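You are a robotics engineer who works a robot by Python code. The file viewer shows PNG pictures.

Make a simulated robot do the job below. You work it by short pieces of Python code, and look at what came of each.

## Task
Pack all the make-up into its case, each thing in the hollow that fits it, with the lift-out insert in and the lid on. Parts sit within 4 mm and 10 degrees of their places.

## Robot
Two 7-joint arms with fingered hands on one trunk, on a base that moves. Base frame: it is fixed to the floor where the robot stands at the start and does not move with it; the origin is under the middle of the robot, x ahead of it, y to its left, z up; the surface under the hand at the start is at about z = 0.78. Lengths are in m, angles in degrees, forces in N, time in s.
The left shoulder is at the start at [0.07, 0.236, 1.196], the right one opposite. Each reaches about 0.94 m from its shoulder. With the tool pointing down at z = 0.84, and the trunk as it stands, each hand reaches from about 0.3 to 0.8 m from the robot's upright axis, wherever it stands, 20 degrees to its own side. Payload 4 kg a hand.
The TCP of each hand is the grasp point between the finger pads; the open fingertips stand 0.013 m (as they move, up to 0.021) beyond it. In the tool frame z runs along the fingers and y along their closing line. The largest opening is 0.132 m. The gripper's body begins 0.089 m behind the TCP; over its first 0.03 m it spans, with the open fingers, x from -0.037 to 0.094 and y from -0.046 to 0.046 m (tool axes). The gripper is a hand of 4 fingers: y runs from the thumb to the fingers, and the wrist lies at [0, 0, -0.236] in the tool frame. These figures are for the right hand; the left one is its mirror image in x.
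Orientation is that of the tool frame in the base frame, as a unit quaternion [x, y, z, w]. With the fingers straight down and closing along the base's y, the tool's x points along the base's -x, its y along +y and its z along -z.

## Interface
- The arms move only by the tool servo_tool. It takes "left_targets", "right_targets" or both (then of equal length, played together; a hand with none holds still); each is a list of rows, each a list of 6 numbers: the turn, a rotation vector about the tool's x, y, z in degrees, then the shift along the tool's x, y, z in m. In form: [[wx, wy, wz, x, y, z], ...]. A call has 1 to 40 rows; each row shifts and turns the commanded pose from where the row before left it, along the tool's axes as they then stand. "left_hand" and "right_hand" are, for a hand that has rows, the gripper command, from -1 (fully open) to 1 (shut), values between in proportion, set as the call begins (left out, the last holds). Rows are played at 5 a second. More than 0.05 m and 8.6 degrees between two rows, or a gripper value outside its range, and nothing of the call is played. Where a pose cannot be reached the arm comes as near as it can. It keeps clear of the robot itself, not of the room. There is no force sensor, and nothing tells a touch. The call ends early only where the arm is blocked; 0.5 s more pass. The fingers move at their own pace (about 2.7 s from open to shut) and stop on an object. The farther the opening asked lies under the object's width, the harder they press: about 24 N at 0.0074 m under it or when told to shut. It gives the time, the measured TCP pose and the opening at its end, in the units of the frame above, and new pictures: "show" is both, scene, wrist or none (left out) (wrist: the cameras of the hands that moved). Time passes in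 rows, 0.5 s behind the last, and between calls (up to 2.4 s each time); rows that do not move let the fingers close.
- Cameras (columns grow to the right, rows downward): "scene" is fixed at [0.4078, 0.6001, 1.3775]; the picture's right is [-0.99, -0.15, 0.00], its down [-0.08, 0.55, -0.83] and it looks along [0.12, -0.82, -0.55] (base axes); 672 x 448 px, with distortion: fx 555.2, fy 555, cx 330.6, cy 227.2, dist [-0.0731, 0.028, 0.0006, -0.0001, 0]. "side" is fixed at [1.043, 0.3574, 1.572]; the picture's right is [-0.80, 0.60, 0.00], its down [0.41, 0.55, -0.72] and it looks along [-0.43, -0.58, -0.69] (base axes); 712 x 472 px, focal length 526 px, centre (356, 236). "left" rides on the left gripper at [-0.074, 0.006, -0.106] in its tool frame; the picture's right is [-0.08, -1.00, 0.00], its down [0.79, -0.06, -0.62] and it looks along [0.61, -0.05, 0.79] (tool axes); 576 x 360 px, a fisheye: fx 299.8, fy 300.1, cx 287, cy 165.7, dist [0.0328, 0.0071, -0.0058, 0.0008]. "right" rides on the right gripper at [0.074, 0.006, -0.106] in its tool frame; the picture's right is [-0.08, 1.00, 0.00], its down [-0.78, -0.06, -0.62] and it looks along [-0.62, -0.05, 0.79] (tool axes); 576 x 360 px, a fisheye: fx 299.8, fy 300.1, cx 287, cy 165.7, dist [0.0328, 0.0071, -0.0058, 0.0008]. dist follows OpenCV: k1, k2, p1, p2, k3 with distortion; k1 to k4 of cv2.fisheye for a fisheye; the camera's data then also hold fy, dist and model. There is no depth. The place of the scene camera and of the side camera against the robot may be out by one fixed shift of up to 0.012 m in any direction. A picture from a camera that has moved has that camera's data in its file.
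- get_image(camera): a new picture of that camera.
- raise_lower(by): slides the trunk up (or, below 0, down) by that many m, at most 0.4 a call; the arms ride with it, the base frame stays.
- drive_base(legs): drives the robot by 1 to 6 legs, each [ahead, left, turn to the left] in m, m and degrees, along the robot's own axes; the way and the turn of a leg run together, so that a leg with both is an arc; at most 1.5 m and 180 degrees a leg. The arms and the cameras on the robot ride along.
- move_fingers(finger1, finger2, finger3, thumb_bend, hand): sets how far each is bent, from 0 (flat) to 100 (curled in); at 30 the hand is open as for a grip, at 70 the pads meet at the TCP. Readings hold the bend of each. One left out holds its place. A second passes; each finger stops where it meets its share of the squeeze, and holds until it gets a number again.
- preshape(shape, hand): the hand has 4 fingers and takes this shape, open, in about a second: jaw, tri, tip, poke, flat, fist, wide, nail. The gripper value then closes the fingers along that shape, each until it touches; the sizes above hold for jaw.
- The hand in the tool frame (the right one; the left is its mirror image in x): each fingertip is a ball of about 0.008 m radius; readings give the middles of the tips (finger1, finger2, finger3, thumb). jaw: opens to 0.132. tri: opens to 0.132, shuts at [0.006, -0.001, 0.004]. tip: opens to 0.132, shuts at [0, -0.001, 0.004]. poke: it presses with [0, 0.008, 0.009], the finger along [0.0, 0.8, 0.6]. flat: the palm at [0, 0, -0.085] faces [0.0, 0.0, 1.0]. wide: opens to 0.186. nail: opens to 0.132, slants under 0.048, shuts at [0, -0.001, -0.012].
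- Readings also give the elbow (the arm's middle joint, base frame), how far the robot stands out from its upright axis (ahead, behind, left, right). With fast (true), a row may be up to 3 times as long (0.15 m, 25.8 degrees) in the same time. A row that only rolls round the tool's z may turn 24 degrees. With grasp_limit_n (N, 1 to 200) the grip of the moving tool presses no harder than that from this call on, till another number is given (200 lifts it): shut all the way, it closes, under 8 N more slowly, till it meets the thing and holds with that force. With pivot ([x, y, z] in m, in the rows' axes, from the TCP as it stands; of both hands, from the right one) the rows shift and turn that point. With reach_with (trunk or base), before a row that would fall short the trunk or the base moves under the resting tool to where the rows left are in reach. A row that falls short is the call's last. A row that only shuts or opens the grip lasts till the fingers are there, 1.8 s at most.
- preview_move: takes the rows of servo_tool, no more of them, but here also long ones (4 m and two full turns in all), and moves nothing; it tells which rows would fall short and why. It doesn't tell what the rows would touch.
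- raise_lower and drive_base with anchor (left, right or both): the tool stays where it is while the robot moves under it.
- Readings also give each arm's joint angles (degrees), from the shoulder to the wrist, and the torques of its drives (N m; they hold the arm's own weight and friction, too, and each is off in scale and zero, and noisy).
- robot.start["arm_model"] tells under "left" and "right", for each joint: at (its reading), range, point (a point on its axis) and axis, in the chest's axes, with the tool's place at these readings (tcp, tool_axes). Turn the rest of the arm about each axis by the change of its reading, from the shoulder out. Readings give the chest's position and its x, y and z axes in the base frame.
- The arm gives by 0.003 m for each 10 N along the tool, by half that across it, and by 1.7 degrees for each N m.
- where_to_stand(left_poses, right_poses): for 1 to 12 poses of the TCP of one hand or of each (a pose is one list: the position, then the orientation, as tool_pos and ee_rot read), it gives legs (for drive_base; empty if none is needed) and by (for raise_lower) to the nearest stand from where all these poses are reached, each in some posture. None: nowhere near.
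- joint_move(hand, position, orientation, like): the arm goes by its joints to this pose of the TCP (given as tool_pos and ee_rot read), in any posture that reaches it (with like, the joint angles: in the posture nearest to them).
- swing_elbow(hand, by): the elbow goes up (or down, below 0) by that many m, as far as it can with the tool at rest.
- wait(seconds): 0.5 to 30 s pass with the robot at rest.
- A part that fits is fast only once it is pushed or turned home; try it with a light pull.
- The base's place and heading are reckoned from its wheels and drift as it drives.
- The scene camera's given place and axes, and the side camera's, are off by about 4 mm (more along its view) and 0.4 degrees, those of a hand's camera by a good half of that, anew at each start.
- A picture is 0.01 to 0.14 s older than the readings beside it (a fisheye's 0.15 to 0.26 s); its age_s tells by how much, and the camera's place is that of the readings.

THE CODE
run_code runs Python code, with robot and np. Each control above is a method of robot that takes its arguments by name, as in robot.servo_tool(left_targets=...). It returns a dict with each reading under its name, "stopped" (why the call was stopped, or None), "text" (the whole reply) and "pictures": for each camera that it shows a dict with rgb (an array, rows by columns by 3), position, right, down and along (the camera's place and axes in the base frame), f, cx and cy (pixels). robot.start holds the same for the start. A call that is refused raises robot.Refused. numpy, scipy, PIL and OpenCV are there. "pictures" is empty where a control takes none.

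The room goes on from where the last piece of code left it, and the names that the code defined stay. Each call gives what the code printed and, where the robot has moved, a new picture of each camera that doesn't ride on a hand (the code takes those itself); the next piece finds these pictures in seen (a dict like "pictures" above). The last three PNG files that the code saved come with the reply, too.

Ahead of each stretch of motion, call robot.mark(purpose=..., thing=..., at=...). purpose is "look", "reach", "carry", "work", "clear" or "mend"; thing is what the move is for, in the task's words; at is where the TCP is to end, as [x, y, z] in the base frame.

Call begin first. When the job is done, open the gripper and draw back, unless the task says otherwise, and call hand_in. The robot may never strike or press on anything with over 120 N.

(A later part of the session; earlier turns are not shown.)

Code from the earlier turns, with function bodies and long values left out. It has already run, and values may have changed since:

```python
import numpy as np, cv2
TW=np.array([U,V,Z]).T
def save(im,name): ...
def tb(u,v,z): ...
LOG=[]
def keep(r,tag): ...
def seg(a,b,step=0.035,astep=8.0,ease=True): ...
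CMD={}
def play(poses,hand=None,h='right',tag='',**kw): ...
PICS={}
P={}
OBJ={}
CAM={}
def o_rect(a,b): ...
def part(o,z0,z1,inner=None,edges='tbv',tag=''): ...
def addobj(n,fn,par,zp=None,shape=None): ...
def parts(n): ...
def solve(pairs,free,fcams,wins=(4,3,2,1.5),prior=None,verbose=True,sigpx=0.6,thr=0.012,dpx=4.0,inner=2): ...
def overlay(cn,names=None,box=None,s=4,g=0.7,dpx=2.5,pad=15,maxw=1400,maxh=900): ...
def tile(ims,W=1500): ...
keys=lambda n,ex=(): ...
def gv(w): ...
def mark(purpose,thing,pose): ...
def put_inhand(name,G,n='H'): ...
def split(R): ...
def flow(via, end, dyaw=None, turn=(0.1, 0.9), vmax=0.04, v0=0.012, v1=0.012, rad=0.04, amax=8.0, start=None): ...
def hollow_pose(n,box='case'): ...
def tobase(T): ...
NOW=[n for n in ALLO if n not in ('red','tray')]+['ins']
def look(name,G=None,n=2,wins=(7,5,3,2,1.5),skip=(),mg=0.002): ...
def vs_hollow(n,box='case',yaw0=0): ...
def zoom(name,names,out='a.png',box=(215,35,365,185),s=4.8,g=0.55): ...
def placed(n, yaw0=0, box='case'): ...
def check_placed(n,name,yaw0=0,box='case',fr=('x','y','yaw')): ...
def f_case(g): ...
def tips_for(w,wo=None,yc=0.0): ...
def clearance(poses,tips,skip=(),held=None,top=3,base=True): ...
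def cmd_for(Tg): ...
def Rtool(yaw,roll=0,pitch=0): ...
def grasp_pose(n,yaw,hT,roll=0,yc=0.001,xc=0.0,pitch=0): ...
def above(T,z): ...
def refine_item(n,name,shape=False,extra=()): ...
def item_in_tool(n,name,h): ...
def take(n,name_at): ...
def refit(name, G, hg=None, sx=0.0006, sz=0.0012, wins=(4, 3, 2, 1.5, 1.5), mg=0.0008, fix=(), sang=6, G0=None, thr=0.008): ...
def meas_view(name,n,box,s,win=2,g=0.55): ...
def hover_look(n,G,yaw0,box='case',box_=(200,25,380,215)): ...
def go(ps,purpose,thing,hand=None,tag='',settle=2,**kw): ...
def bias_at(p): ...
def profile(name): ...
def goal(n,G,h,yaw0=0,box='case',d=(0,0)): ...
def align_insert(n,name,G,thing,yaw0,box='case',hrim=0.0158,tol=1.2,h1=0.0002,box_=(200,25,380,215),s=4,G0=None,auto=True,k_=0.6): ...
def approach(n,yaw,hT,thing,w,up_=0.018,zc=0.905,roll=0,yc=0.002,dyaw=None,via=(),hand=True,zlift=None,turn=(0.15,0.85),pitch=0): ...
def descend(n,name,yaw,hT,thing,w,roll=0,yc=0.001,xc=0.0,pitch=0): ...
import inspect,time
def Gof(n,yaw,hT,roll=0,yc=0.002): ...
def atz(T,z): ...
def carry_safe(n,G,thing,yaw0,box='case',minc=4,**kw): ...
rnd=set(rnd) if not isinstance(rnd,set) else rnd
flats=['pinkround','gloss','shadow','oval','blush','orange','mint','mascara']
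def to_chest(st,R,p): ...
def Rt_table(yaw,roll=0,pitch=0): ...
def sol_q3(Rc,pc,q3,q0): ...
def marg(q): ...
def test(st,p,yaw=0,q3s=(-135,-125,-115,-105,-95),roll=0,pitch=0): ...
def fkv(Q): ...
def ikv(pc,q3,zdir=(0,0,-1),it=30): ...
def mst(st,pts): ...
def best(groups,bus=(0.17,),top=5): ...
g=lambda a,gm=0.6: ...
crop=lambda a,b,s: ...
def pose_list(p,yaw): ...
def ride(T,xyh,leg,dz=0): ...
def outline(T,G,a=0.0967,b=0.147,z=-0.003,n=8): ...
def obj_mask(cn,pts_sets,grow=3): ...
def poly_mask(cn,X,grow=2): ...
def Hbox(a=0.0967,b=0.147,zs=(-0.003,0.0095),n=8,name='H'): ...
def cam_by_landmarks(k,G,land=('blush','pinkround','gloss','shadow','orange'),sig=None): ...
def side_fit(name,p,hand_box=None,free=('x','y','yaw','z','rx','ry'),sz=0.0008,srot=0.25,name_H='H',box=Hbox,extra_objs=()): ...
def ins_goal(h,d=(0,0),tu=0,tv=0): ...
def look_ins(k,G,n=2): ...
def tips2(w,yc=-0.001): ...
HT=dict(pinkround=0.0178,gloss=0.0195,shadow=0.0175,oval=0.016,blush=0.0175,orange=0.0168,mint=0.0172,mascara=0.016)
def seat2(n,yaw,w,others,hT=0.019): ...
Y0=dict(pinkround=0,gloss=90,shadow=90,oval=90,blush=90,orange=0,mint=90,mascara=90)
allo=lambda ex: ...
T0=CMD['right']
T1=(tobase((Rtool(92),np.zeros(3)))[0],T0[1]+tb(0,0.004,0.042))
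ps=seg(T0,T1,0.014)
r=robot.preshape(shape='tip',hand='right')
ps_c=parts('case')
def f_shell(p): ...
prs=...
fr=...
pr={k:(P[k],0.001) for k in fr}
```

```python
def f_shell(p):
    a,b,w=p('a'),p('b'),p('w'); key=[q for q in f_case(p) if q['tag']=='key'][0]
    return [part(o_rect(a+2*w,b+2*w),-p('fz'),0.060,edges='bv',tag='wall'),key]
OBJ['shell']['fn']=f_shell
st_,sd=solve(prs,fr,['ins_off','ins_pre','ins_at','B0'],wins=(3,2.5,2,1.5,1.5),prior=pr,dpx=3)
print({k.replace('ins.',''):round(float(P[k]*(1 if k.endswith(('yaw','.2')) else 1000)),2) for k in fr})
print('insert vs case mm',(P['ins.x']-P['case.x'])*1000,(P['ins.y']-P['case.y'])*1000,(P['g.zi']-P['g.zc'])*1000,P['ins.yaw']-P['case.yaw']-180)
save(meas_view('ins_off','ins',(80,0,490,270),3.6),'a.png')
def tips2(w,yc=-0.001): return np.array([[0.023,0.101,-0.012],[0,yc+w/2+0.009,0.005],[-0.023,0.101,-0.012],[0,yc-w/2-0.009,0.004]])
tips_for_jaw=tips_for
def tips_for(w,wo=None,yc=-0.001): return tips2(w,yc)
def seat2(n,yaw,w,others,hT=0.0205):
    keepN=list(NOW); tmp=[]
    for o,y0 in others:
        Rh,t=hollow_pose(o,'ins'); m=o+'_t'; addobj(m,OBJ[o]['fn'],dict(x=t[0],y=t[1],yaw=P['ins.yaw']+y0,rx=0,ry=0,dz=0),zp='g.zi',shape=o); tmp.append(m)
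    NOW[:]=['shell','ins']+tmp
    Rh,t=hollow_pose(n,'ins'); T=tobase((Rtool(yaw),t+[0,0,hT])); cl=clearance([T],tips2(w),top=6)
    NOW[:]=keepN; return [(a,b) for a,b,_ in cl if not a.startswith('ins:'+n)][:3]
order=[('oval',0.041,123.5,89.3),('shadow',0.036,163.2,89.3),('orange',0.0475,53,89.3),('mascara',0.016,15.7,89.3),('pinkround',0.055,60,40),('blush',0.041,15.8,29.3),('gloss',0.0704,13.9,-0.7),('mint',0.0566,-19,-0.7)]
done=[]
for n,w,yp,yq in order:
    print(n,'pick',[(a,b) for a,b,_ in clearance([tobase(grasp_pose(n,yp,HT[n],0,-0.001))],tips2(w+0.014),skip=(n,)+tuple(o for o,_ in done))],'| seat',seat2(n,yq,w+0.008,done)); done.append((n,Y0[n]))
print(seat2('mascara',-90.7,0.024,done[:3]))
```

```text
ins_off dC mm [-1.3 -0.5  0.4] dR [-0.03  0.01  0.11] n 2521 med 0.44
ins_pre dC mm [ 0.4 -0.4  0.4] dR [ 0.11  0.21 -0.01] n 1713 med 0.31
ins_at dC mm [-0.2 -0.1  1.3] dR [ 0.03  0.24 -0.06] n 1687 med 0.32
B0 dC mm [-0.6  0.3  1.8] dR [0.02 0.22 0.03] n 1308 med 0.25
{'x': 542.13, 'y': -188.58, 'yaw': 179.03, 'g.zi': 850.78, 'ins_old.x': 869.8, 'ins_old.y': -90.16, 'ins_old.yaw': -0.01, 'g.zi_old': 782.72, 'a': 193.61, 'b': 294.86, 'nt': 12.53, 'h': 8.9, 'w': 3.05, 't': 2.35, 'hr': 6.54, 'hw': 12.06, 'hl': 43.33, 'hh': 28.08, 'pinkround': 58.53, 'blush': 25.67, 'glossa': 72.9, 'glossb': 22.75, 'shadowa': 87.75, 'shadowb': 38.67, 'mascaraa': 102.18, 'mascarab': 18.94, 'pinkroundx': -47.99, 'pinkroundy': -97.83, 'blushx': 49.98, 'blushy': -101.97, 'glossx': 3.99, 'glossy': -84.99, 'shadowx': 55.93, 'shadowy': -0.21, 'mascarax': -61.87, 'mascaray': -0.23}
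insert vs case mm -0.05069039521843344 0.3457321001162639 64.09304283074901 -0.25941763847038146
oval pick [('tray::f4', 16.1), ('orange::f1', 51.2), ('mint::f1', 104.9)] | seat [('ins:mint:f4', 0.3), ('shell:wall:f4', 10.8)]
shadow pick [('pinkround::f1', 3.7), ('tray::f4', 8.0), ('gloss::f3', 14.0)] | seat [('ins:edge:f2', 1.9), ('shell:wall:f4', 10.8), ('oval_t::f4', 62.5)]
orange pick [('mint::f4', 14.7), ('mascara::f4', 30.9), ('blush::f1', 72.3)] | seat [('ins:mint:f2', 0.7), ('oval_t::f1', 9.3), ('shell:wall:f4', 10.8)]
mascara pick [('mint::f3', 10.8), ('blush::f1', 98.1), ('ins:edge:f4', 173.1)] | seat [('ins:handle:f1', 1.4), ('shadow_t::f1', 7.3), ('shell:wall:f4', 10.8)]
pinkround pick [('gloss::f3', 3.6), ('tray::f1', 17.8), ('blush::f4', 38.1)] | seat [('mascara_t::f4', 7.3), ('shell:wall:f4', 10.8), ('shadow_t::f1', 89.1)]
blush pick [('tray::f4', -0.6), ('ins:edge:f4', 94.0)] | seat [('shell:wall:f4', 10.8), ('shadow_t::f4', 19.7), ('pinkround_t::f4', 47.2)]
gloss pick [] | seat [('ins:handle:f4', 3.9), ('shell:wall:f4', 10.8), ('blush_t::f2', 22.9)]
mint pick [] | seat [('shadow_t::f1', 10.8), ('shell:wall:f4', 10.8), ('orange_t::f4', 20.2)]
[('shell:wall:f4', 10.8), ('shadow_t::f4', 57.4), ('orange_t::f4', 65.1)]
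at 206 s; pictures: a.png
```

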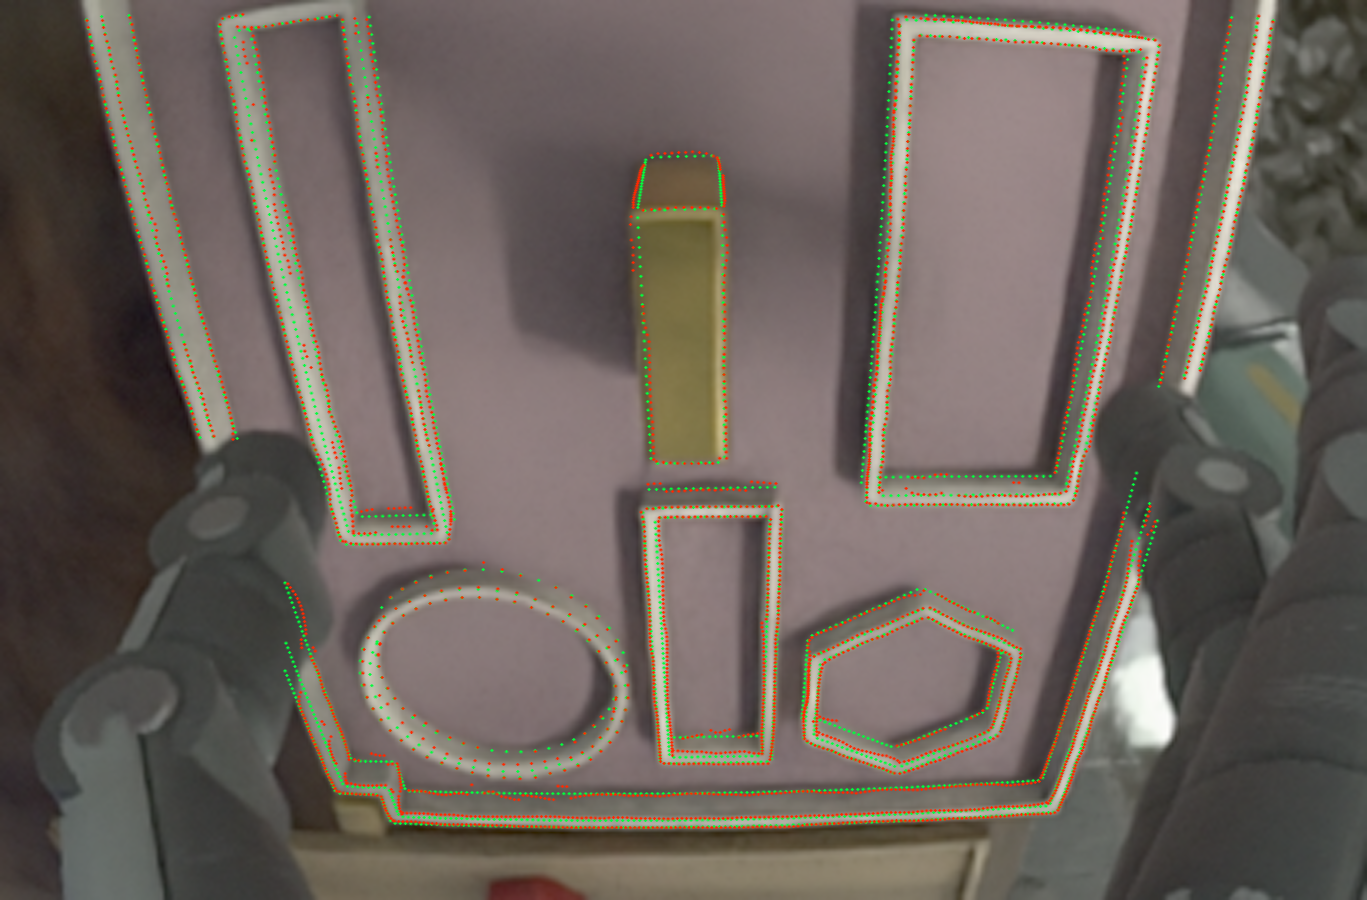

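```python
def approach2(n,yaw,hT,thing,w,up_=0.017,zc=0.912,yc=-0.0005,dyaw=None,lift=True,hand=True,zend=0.868,turn=(0.15,0.85),box_=(170,0,410,230),wclear=None):
    Tg=grasp_pose(n,yaw,hT+up_,0,yc); T=cmd_for(Tg); T0=CMD['right']
    p0=T0[1]@TW; p1=T[1]@TW; vx=min(max((0.0-p0[1])/(p1[1]-p0[1]),0.05),0.9); pm=p0+(p1-p0)*vx
    via=([above(T0,zc)] if lift else [])+[tb(pm[0],pm[1],zc-0.004),above(T,zend)]
    ps=flow(via,T,turn=turn,dyaw=dyaw,v1=0.008)
    cl=clearance(ps[2:],tips_for(wclear or w),top=4)
    print(len(ps),'clear',cl,'| at grasp',clearance([tobase(grasp_pose(n,yaw,hT,0,yc))],tips_for(w),skip=(n,)))
    if cl and cl[0][1]<2: raise RuntimeError('too close')
    r=go(ps,'reach',thing,hand=gv(w) if hand else None,tag='pre '+n)
    print(np.round(np.array(r['right_fingertips'])*1000,1).tolist())
    look(n+'_pre',skip=(n,)); refine_item(n,n+'_pre',True); item_in_tool(n,n+'_pre',hT-0.005)
    save(np.hstack([overlay(n+'_pre',[n],box_,3.5,g=0.7),meas_view(n+'_pre',n,box_,3.5)]),'a.png')
    return r
def pick2(n,yaw,hT,thing,w,yc=-0.0005,xtol=2.5,box_=(170,0,410,230)):
    r=descend(n,n+'_pre',yaw,hT,thing,w,0,yc)
    look(n+'_at',skip=(n,)); refine_item(n,n+'_at',True,extra=(n+'_pre',)); v=item_in_tool(n,n+'_at',hT-0.005)
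    im0=meas_view(n+'_at',n,box_,3.5)
    if abs(v[0])*1000>xtol or abs(v[2]-0.005)>0.0022: print('NOT CLOSED: off'); save(im0,'a.png'); return None,None
    return grip2(n,im0,box_)
def grip2(n,im0=None,box_=(170,0,410,230),at=None):
    at=at or n+'_at'
    r=play([CMD['right']],hand=1.0,tag='pinch '+n); print(np.round(np.array(r['right_fingertips'])*1000,1).tolist())
    G0=take(n,at); look(n+'_grip',G0); G=refit(n+'_grip',G0,sx=0.0015,sz=0.001,sang=3,wins=(5,4,3,2,1.5),fix=('yaw',) if n in rnd else ())
    save(tile(([im0] if im0 is not None else [])+[meas_view(n+'_grip','H',box_,3.5)],2000),'a.png'); return G,G0
print(rnd)
approach2('oval',123.5,0.017,'oval compact',0.055,lift=False)
```

```text
{'jar', 'yellow', 'pinkround', 'gold'}
19 clear [('oval::f2', 8.9, 16), ('tray::f4', 22.5, 16), ('shell:key:f4', 32.2, 2), ('ins:edge:f4', 35.5, 2)] | at grasp [('tray::f4', 16.1, 0), ('orange::f1', 51.6, 0), ('mint::f1', 104.8, 0)]
pre oval t=211.2 read-cmd mm [-1.4  0.1  1.9] deg [ 0.15  0.18 -0.33] open 0.0548 q [81.1, 4.5, -113.9, 60.7, -64.1, 3.4, -53.5] chest z 1.3225
{"right joints allow a turn about the tool's z of": [240.0, -140.0]}
[[23.5, 101.3, -11.1], [0.2, 35.3, 4.8], [-23.2, 102.0, -12.3], [-0.1, -38.1, 3.7]]
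oval_pre cam in read tool [  75.3    6.  -107.7] in cmd tool [  74.1    7.  -109.8] rot [ 0.07  0.13 -0.2 ]
oval_pre dC mm [-1.2  1.1  1.3] dR [0.2  0.06 0.27] n 305 med 0.23
oval {'x': 745.3, 'y': 326.5, 'yaw': -55.7, 'a': 61.3, 'b': 41.5, 'h': 15.8}
(82, 94, 0.1534892999241268)
oval in tool mm [-0.4  2.7 23.3] tool yaw 123.7 tool z [ 0.002  0.006 -1.   ]
at 211 s; pictures: scene, side, a.png
```

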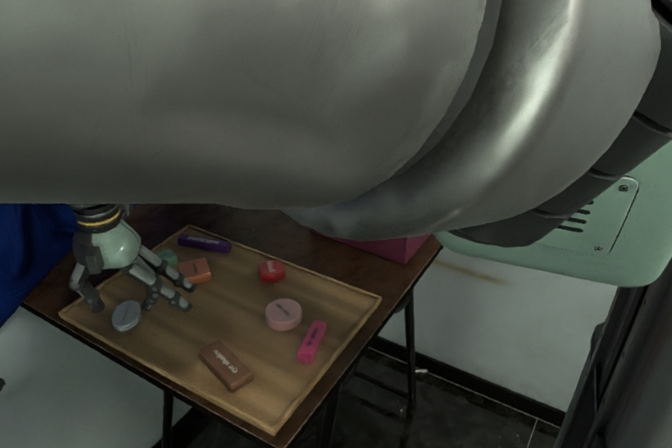

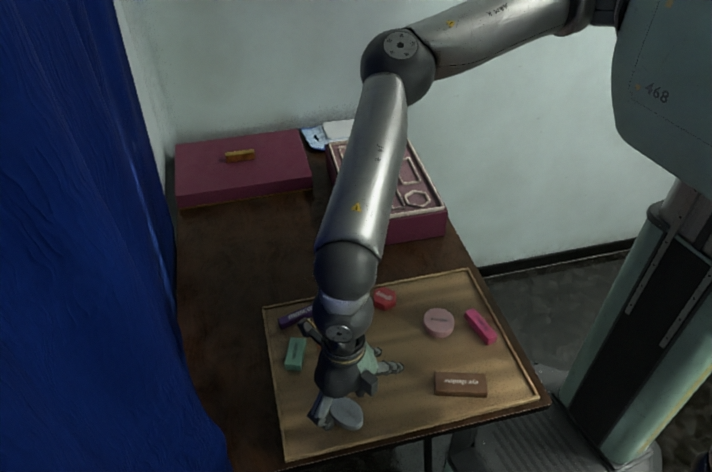

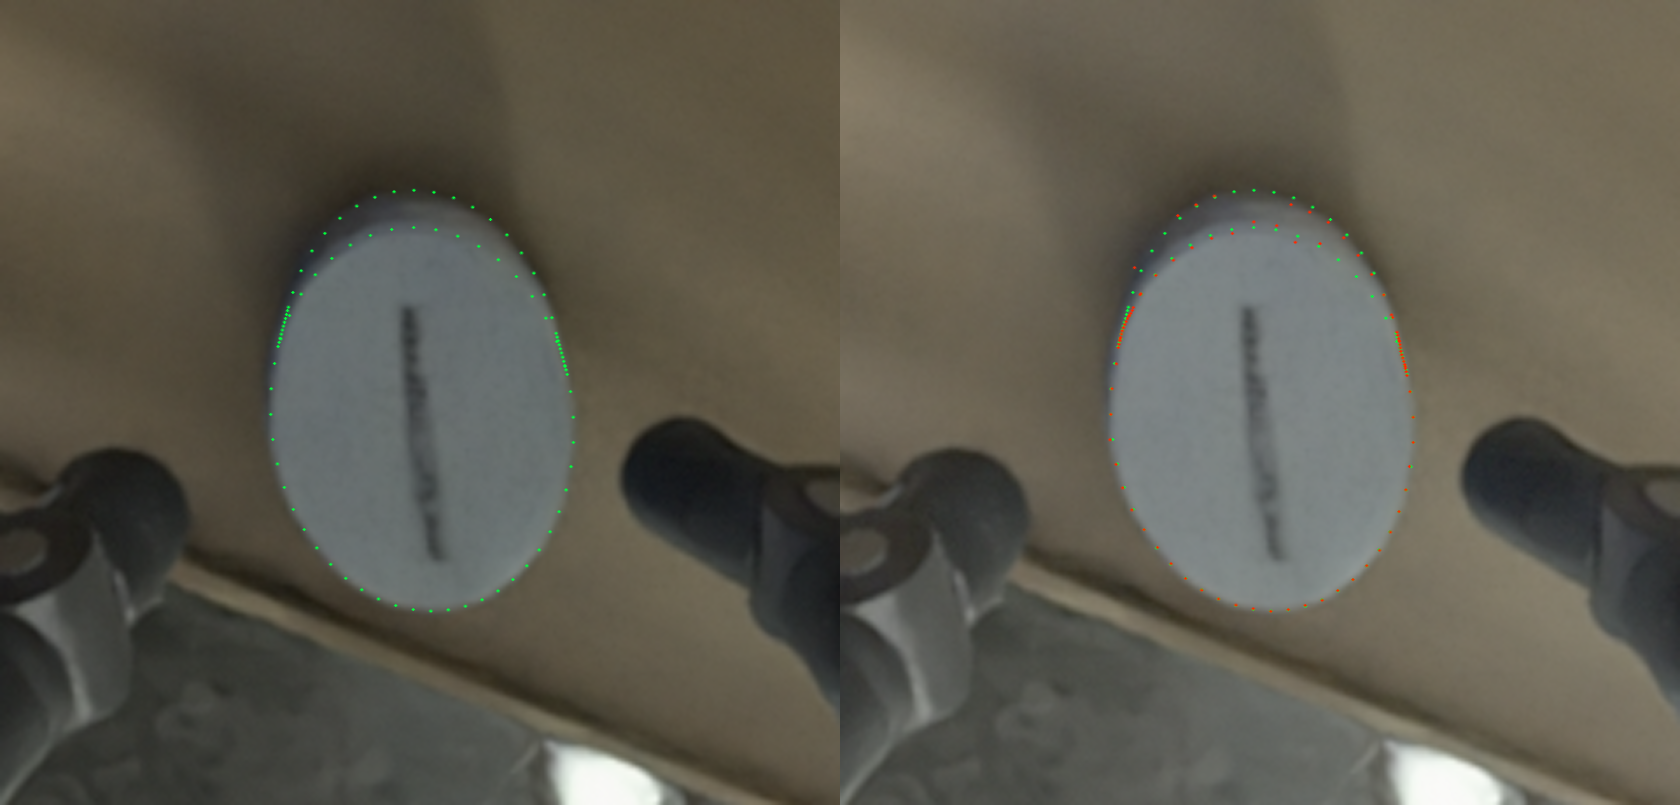

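```python
G,G0=pick2('oval',124.3,0.017,'oval compact',0.055)
```

```text
clear [('oval::f2', 4.2, 1), ('tray::f4', 13.4, 3), ('orange::f1', 51.5, 3)]
at oval t=212.5 read-cmd mm [-2.4 -1.5  2.7] deg [ 0.1   0.21 -0.04] open 0.0548 q [79.3, 3.9, -114.8, 59.2, -62.6, 3.0, -54.5] chest z 1.3225
{"right joints allow a turn about the tool's z of": [250.0, -140.0]}
oval_at cam in read tool [  73.6    6.2 -105.8] in cmd tool [  73.2    9.1 -108.7] rot [0.08 0.18 0.02]
oval_at dC mm [-1.5  1.   0.6] dR [ 0.3  -0.13  0.14] n 331 med 0.22
oval {'x': 745.4, 'y': 326.6, 'yaw': -56.5, 'a': 61.2, 'b': 41.3, 'h': 15.7}
(78, 98, 0.500452393798813)
oval in tool mm [ 0.4 -1.1  3.7] tool yaw 124.1 tool z [ 0.005  0.005 -1.   ]
pinch oval t=214.2 read-cmd mm [-2.4 -1.5  2.7] deg [ 0.12  0.05 -0.04] open 0.037 q [79.3, 3.9, -114.8, 59.1, -62.6, 3.0, -54.5] chest z 1.3225
{"right joints allow a turn about the tool's z of": [250.0, -140.0]}
[[23.5, 89.2, -1.8], [0.2, 25.9, 5.2], [-23.3, 92.1, -3.6], [0.2, -27.7, 3.4]]
oval_grip cam in read tool [  73.3    6.1 -106. ] in cmd tool [  73.2    9.1 -108.7] rot [0.08 0.18 0.03]
oval_grip dC mm [-1.5  0.5  0.3] dR [ 0.25 -0.12  0.16] n 327 med 0.23
in hand: bottom [-1.1  0.2 16. ] grip [-1.1  0.3  5.3] up [0.2 0.2] yaw 1.1 fit [(73, 88, 0.42)] sd z 0.5
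at 214 s; pictures: scene, side, a.png
```

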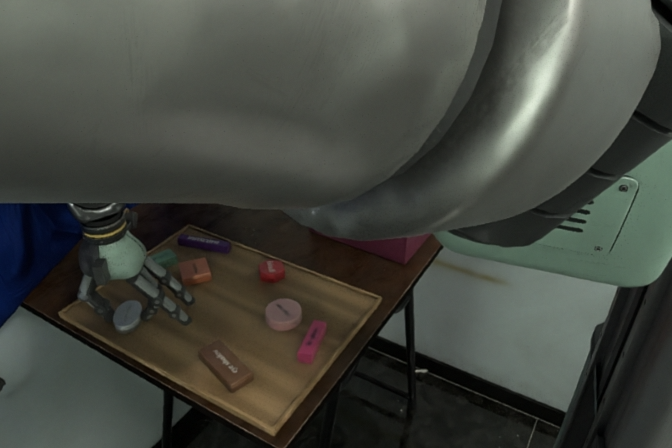

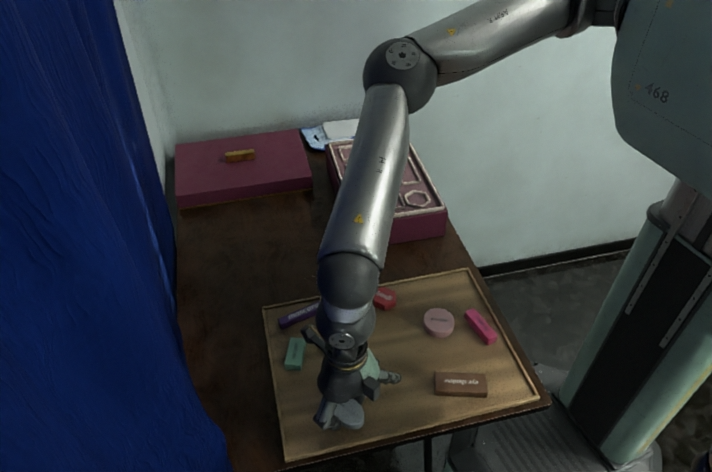

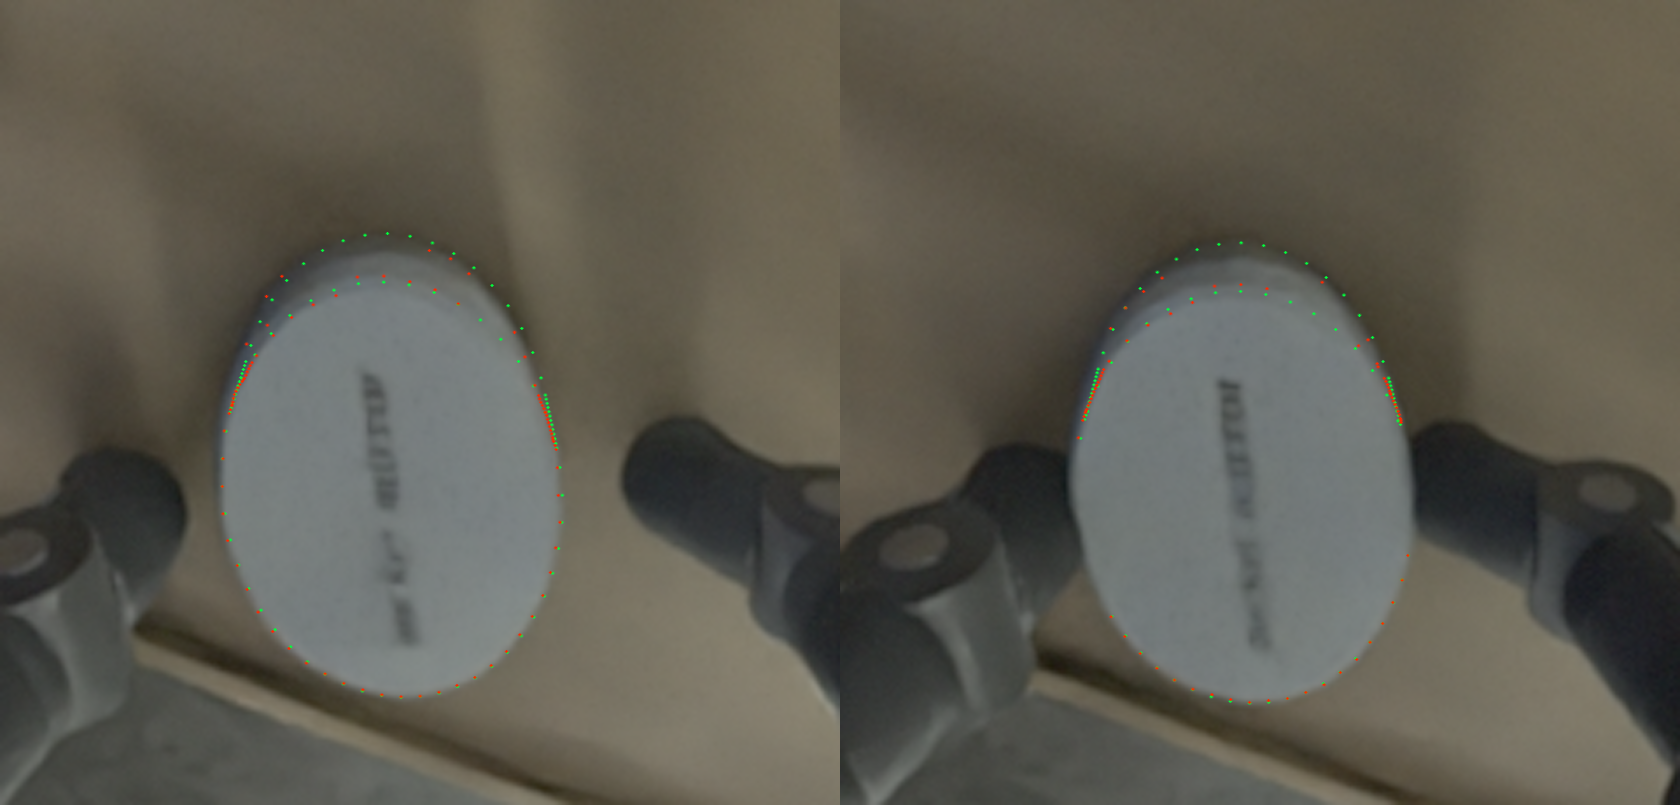

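```python
r=robot.get_image(camera='right'); print([k for k in r.keys()]); print(r.get('right_fingertips'),r.get('right_bend'),r.get('time'),LOG[-1]['right_bend'])
save(np.hstack([g(crop(PICS['oval_at']['rgb'],(0,0,576,360),1.5)),g(crop(r['pictures']['right']['rgb'],(0,0,576,360),1.5))]),'a.png')
```

```text
['stopped', 'text', 'taken', 'pictures']
None None None [15.0, 59.0, 12.0, 58.0]
at 214 s; pictures: a.png
```

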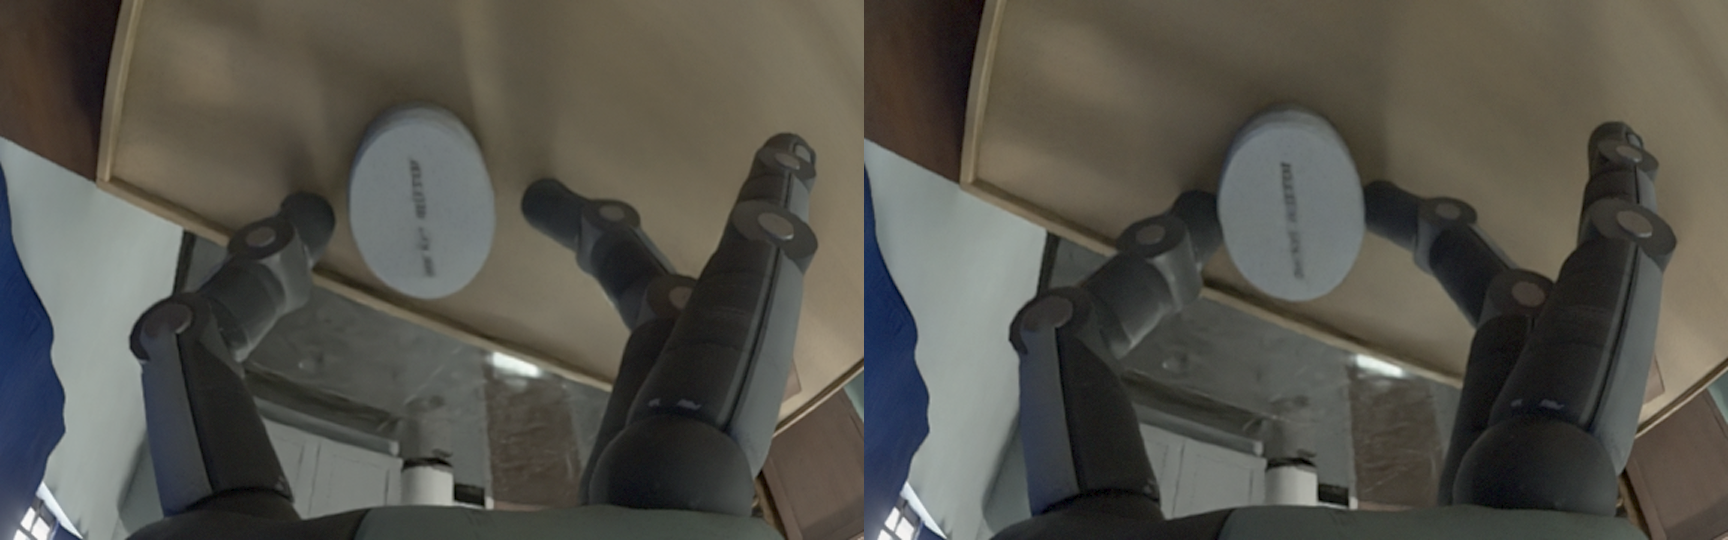

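```python
def carry2(n,G,thing,yaw0,h=0.0115,zb=0.893,zlift=0.85,dyaw=None,turn=(0.15,0.8),minc=3,play_it=True):
    T=cmd_for(goal(n,G,h,yaw0,'ins')); T0=CMD['right']; zc=zb+G[1][2]
    p0=T0[1]@TW; p1=T[1]@TW; vx=min(max((0.03-p0[1])/(p1[1]-p0[1]),0.3),0.8); pm=p0+(p1-p0)*vx
    ps=flow([above(T0,zlift),tb(pm[0],pm[1],zc),above(T,zc)],T,dyaw=dyaw,turn=turn,v0=0.01,v1=0.006,rad=0.035)
    tips=LOG[-1]['right_fingertips']; cl=clearance(ps[1:],tips,held=(G,'H'),skip=('tray',),top=5)
    print(len(ps),'end yaw',np.round(split(T[0])[0],1),np.round(np.degrees(split(T[0])[1]),1),'clear',cl)
    print('seated',clearance([tobase(goal(n,G,max(0,0.0200-G[1][2]),yaw0,'ins'))],tips,top=5))
    if cl[0][1]<minc: raise RuntimeError('too close')
    if play_it: return go(ps,'carry',thing,tag='hover '+n)
carry2('oval',G,'pocket mirror',90)
bx=(150,0,430,250)
G,d=hover_look('oval',G,90,box='ins',box_=bx)
save(meas_view('oval_hov','ins',(0,0,576,330),2.6),'b.png')
```

```text
23 end yaw 90.2 [-0.2  0.2  0. ] clear [('ins:oval:held', 4.1, 21), ('ins:handle:held', 14.1, 14), ('shell:wall:held', 14.7, 21), ('ins:edge:held', 33.3, 11), ('shell:key:f4', 34.5, 11)]
seated [('ins:oval:f2', 0.2, 0), ('shell:wall:f2', 10.7, 0)]
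hover oval t=220.1 read-cmd mm [-0.9 -0.7  0.8] deg [ 0.21  0.04 -0.2 ] open 0.037 q [85.9, 113.0, -112.1, 110.8, -65.0, -7.7, -83.4] chest z 1.318
{"right joints allow a turn about the tool's z of": [260.0, -90.0]}
oval_hov cam in read tool [  73.7    5.6 -106.4] in cmd tool [  74.4    6.7 -107.2] rot [ 0.18  0.02 -0.24]
oval_hov dC mm [ 0.2 -2.3  1.8] dR [-0.24  0.22  0.16] n 1970 med 0.48
in hand: bottom [-1.   0.3 16.1] grip [-1.1  0.5  5.1] up [-0.8  1.2] yaw 1.0 fit [(62, 88, 0.15)] sd z 0.6
oval vs hollow mm [ 0.4 -3.  12.3] yaw 0.3 tilt -1.1 -1.1
at 220 s; pictures: scene, side, b.png
```

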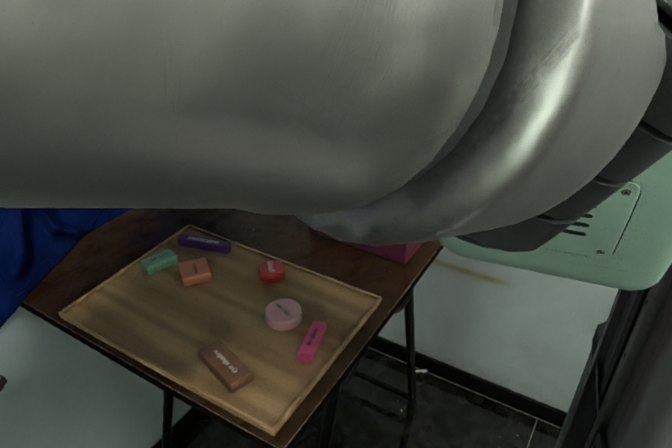

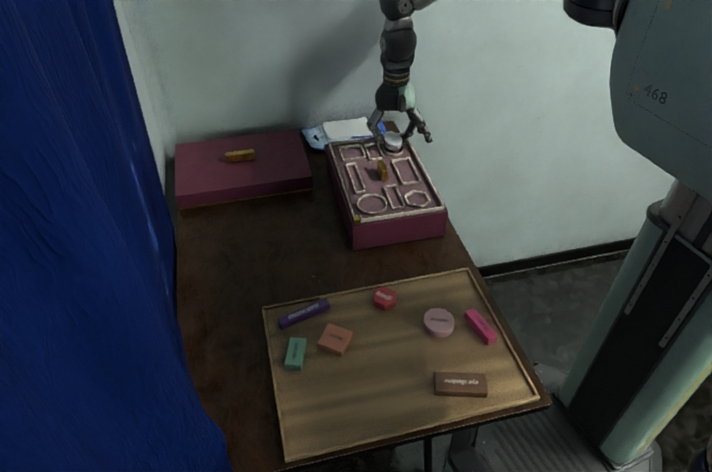

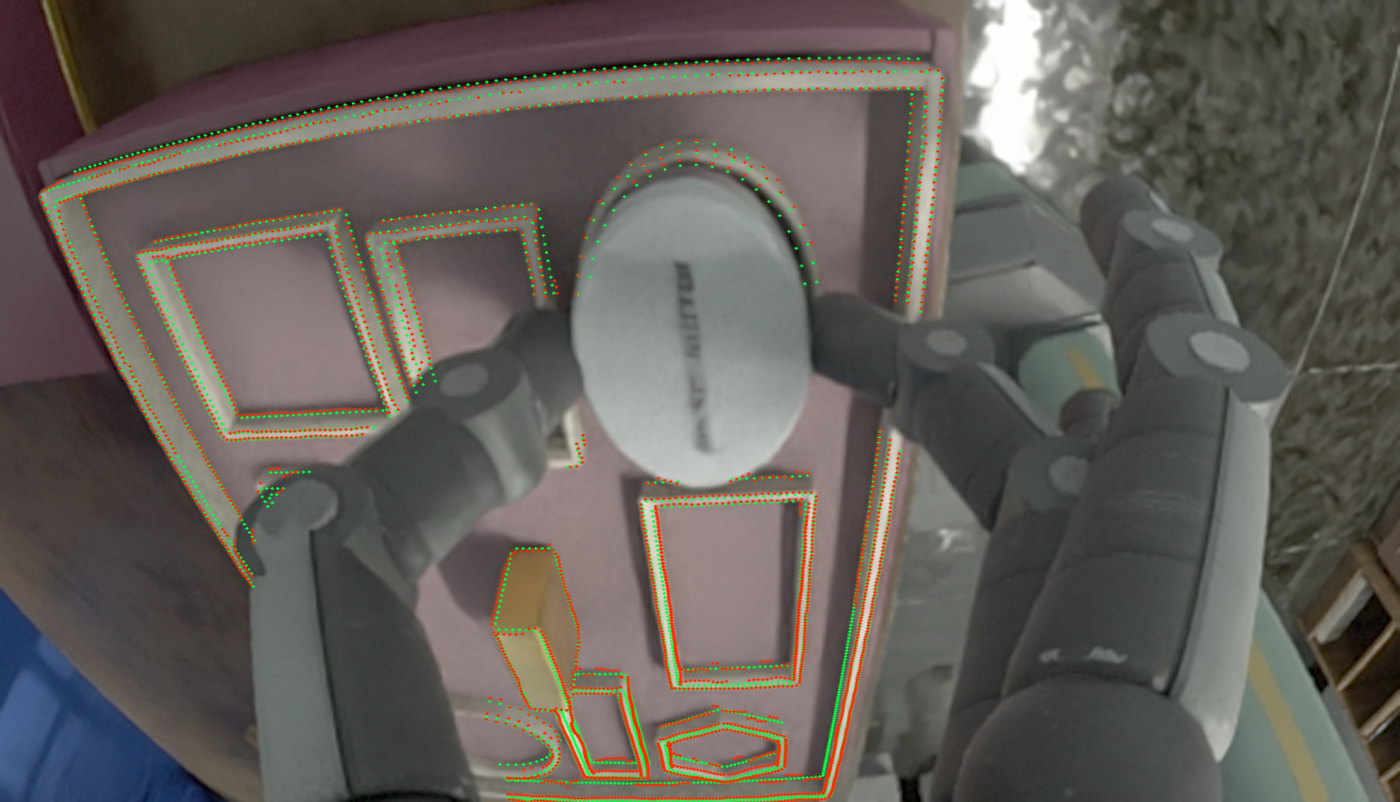

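```python
def refine_ins(views,free,sig=0.001,old=True):
    prs=[(k,o) for k in views for o in CAM[k]['scene'] if o!='H' and (o=='ins' or o in flats or o=='tray' or o.endswith('_p'))]
    cams=list(views)
    if old: prs+=[('ins_pre','ins_old'),('ins_at','ins_old'),('B0','ins_old')]; cams+=['ins_pre','ins_at','B0']; prs+=[('B0','case')]
    fr=['ins.'+k for k in free]+(['ins_old.x','ins_old.y'] if old else [])
    pr={k:(P[k],0.3 if k.endswith('yaw') else sig) for k in fr}
    st_,sd=solve(prs,fr,cams,wins=(3,2.5,2,1.5),prior=pr,dpx=3)
    print({k.replace('ins.',''):round(float(P[k]*(1 if k.endswith('yaw') else 1000)),2) for k in fr})
refine_ins(['ins_off','oval_hov'],['x','y','yaw','a','b','h','w','ovala','ovalb','ovalx','ovaly','orange','orangex','orangey','minta','mintb','mintx','minty','shadowa','shadowy','mascaraa','mascaray'])
put_inhand('oval_hov',G); G=refit('oval_hov',G,sang=2); vs_hollow('oval','ins',90)
save(np.hstack([overlay('oval_hov',['ins','H'],(200,20,380,220),4,g=0.7),meas_view('oval_hov','H',(200,20,380,220),4)]),'a.png')
```

```text
ins_off dC mm [-1.5 -0.1  0.3] dR [-0.04  0.03  0.08] n 2492 med 0.47
oval_hov dC mm [-0.6 -1.4  1.2] dR [-0.18  0.06  0.08] n 1940 med 0.33
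ins_pre dC mm [ 0.2 -0.3  0.4] dR [0.12 0.18 0.01] n 1566 med 0.31
ins_at dC mm [-0.3  0.   1.4] dR [ 0.03  0.25 -0.06] n 1693 med 0.31
B0 dC mm [-0.6  0.2  1.9] dR [0.03 0.21 0.03] n 1308 med 0.24
{'x': 541.94, 'y': -188.18, 'yaw': 179.0, 'a': 193.11, 'b': 293.64, 'h': 9.25, 'w': 2.89, 'ovala': 64.46, 'ovalb': 45.03, 'ovalx': 52.03, 'ovaly': 98.64, 'orange': 50.84, 'orangex': -47.84, 'orangey': 98.5, 'minta': 59.12, 'mintb': 30.69, 'mintx': 3.76, 'minty': 90.28, 'shadowa': 87.84, 'shadowy': -0.18, 'mascaraa': 102.18, 'mascaray': -0.21, 'ins_old.x': 869.68, 'ins_old.y': -90.11}
in hand: bottom [-1.   0.3 16.2] grip [-1.2  0.6  5. ] up [-0.8  1.3] yaw 1.0 fit [(62, 88, 0.13)] sd z 0.5
oval vs hollow mm [ 0.8 -2.1 11.7] yaw 0.2 tilt -1.0 -1.3
at 220 s; pictures: a.png
```

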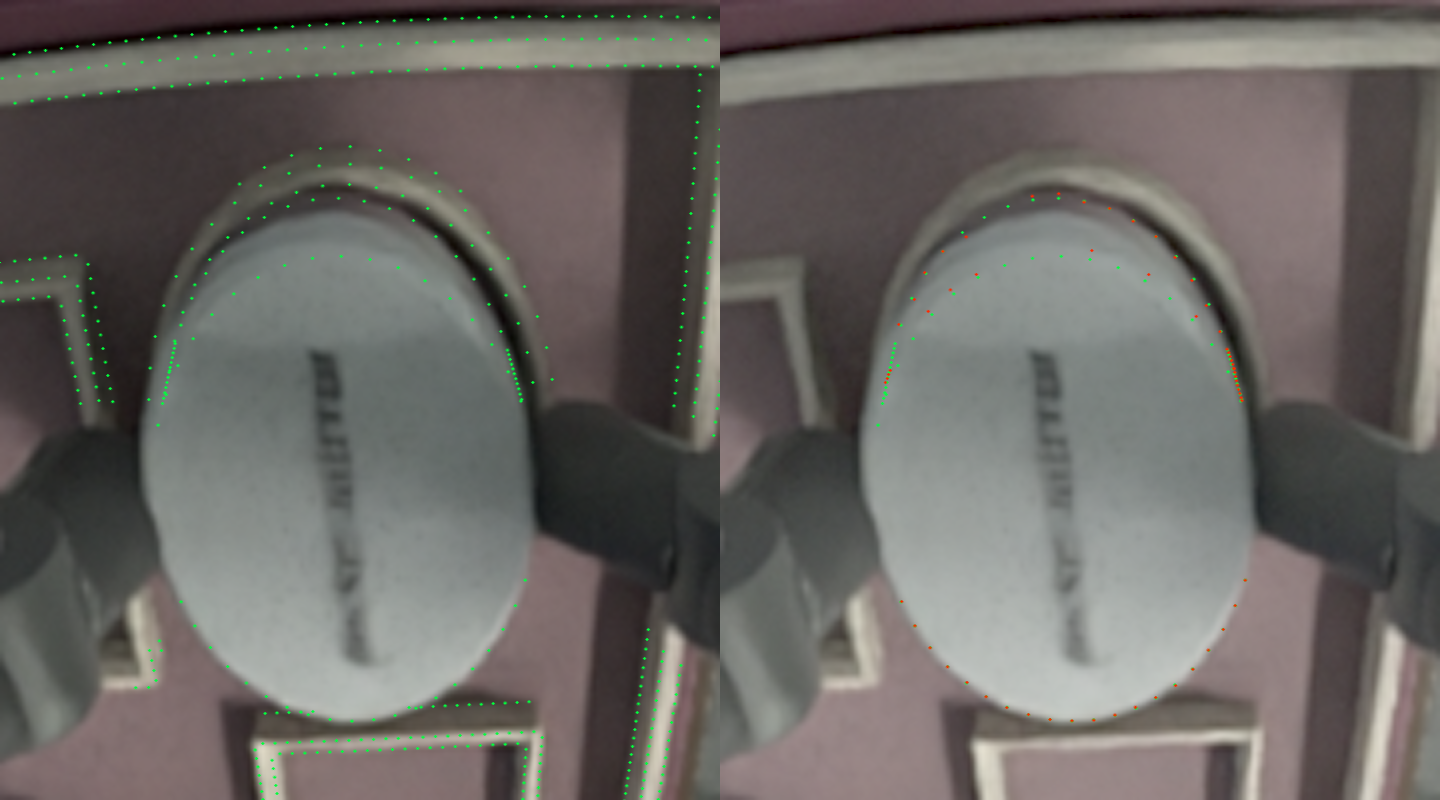

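```python
bx=(200,20,380,220)
G,k=align_insert('oval','oval_hov',G,'pocket mirror',90,box='ins',hrim=0.0085,tol=1.2,h1=0.0028,box_=bx,k_=0.7)
```

```text
rim oval t=221.1 read-cmd mm [-0.2  0.1  1.3] deg [0.18 0.06 0.14] open 0.037 q [85.7, 111.7, -112.4, 109.5, -65.5, -6.2, -82.6] chest z 1.318
{"right joints allow a turn about the tool's z of": [260.0, -90.0]}
oval_rim cam in read tool [  73.7    5.9 -105.7] in cmd tool [  73.4    6.6 -107. ] rot [0.26 0.13 0.08]
oval_rim dC mm [-0.8  0.2  1.6] dR [-0.12  0.14  0.46] n 2031 med 0.68
in hand: bottom [ 0.2 -0.1 15. ] grip [0.  0.1 3.9] up [-0.9  0.7] yaw -1.4 fit [(73, 85, 0.38)] sd z 0.5
oval vs hollow mm [0.2 0.2 9.9] yaw 2.5 tilt -0.2 0.5
in oval t=222.3 read-cmd mm [ 0.1 -0.6  5.1] deg [ 0.43  0.08 -0.24] open 0.0371 q [85.6, 112.1, -113.2, 109.5, -63.7, -6.4, -81.2] chest z 1.3177
{"right joints allow a turn about the tool's z of": [260.0, -90.0]}
oval_in cam in read tool [  72.     7.2 -106.9] in cmd tool [  72.4    7.6 -112. ] rot [ 0.48  0.08 -0.31]
oval_in dC mm [-0.3  0.   2.7] dR [-0.05  0.04  0.05] n 1927 med 0.59
if unmoved in the hand: oval vs hollow mm [0.8 0.7 6.6] yaw 0.0 tilt 0.1 -0.5
in hand: bottom [ 0.7  0.3 14.4] grip [0.6 0.5 4.4] up [-0.6  0.8] yaw -1.6 fit [(77, 85, 0.28)] sd z 0.4
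oval vs hollow mm [0.4 0.2 7.2] yaw 0.2 tilt 0.3 -0.6
at 222 s; pictures: scene, side, a.png, b.png
```

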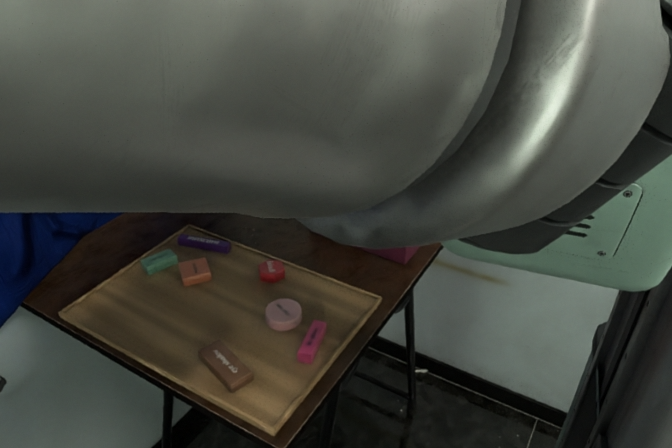

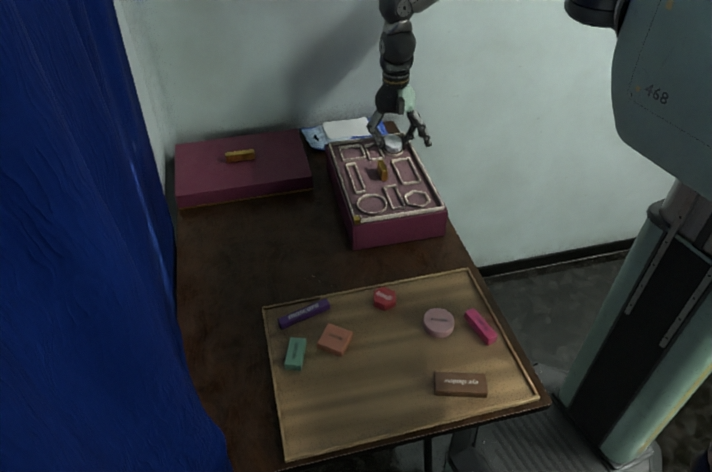

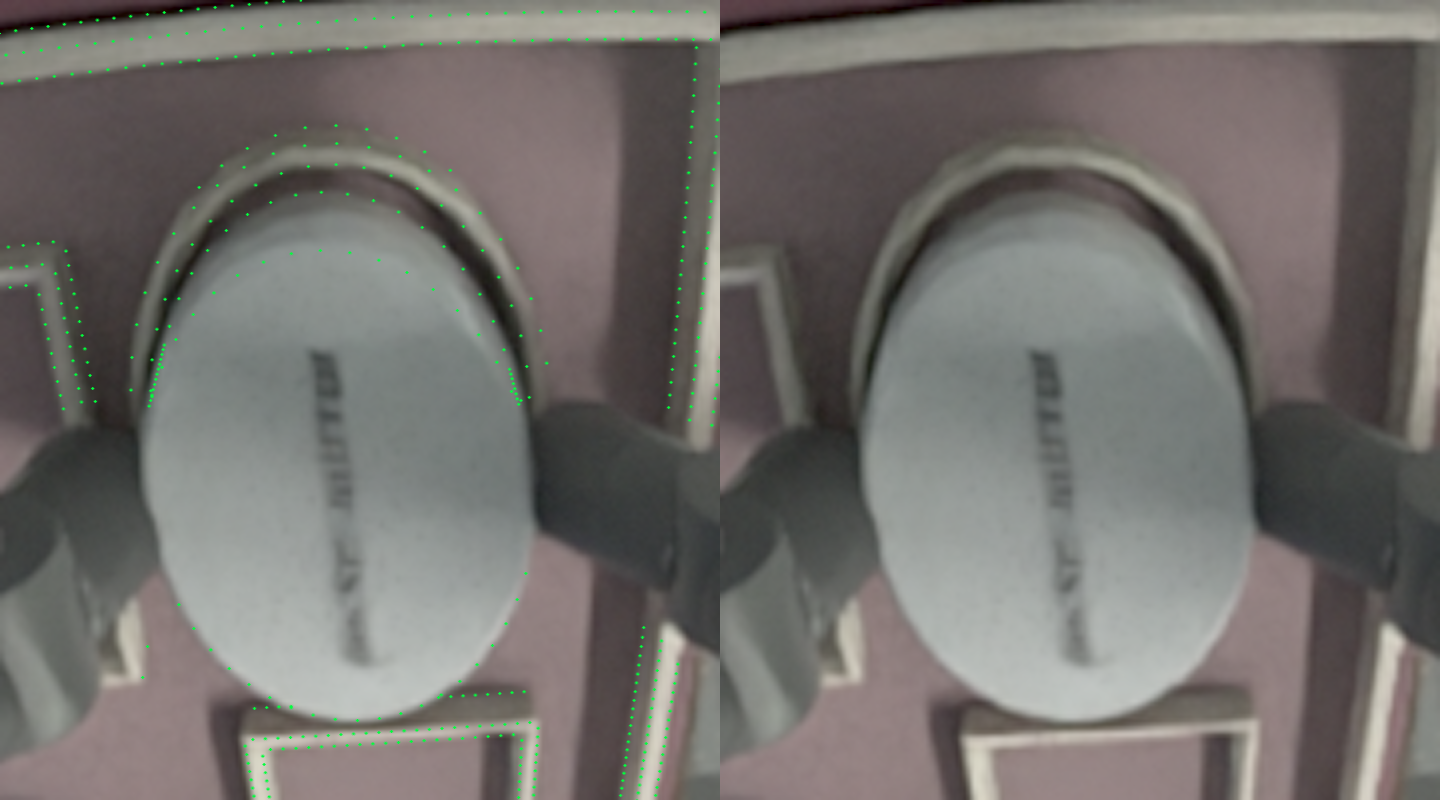

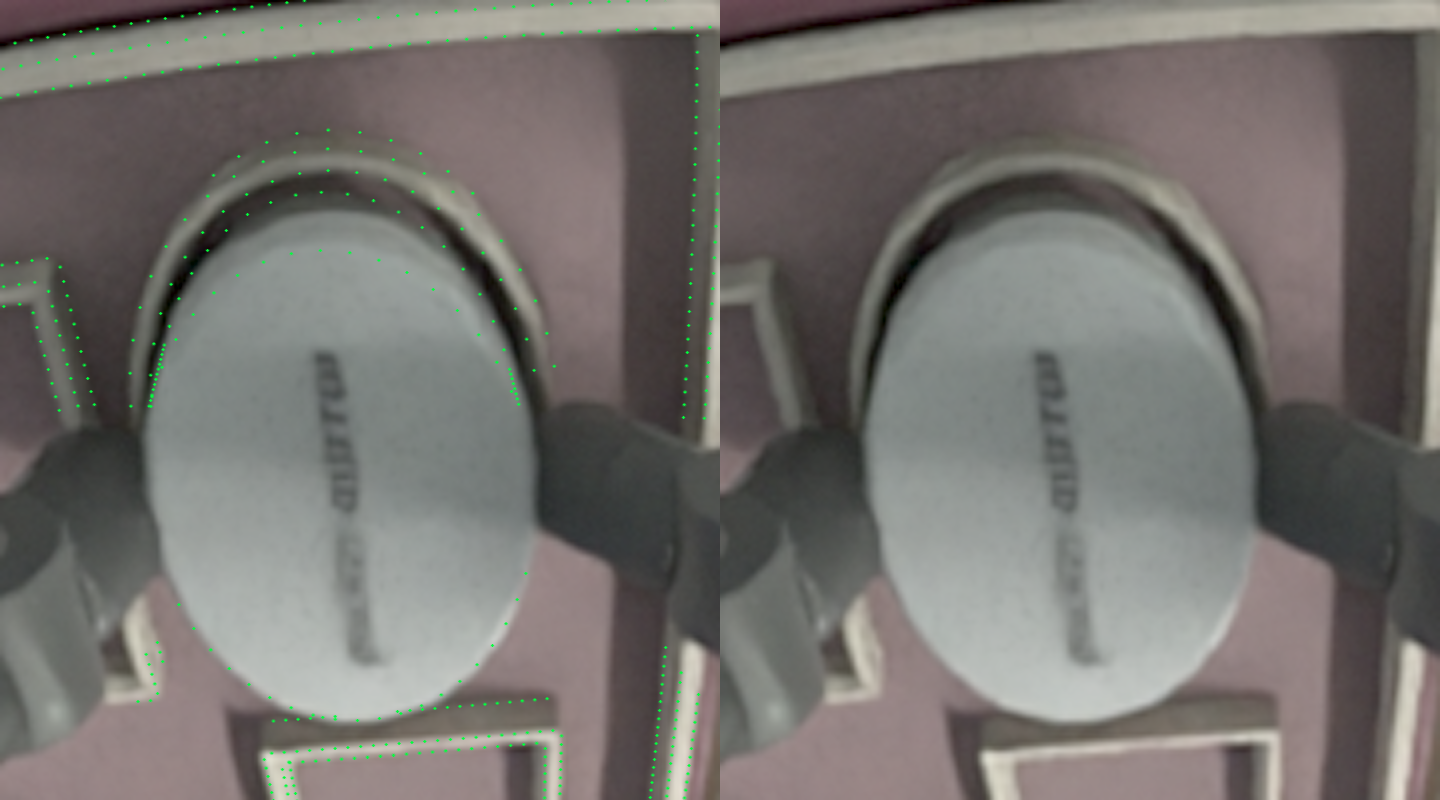

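```python
PICS['oval_in']['contact']=True
def release2(n,thing,w,yaw0,up_=0.0,box_=bx,rows=3,fr=None):
    T=(CMD['right'][0],CMD['right'][1]+[0,0,up_]); mark('clear',thing,T)
    r=play([T]*rows,hand=gv(w),tag='release '+n); print(np.round(np.array(r['right_fingertips'])*1000,1).tolist())
    m=placed(n,yaw0,'ins'); P[m+'.x'],P[m+'.y']=0.5*(P[m+'.x']+P['H.x']),0.5*(P[m+'.y']+P['H.y'])
    look(n+'_rel',skip=(m,)); check_placed(n,n+'_rel',yaw0,'ins',fr=fr or (('x','y','dz','rx','ry') if n in rnd else ('x','y','yaw','dz','rx','ry'))); zoom(n+'_rel',['ins',m],'c.png',box_,4)
release2('oval','pocket mirror',0.051,90,up_=0.0035)
```

```text
release oval t=223.4 read-cmd mm [-0.6  0.1  0.3] deg [ 0.24 -0.04 -0.4 ] open 0.0502 q [85.5, 112.1, -113.1, 109.5, -63.9, -6.2, -81.2] chest z 1.318
{"right joints allow a turn about the tool's z of": [260.0, -90.0]}
[[22.4, 84.2, 0.3], [-0.7, 33.2, 4.8], [-22.7, 85.6, -0.1], [-0.1, -33.9, 2.6]]
oval_rel cam in read tool [  73.7    5.3 -106.7] in cmd tool [  73.8    5.9 -106.9] rot [ 0.29 -0.08 -0.32]
oval_rel dC mm [-1.1  0.5  1.6] dR [-0.13  0.06  0.04] n 1954 med 0.53
oval placed: off mm [-0.8  0.8  3.2] yaw 0.0 tilt 5.7 -1.9 [(72, 97, 0.20624498285135845)]
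at 223 s; pictures: scene, side, c.png
```

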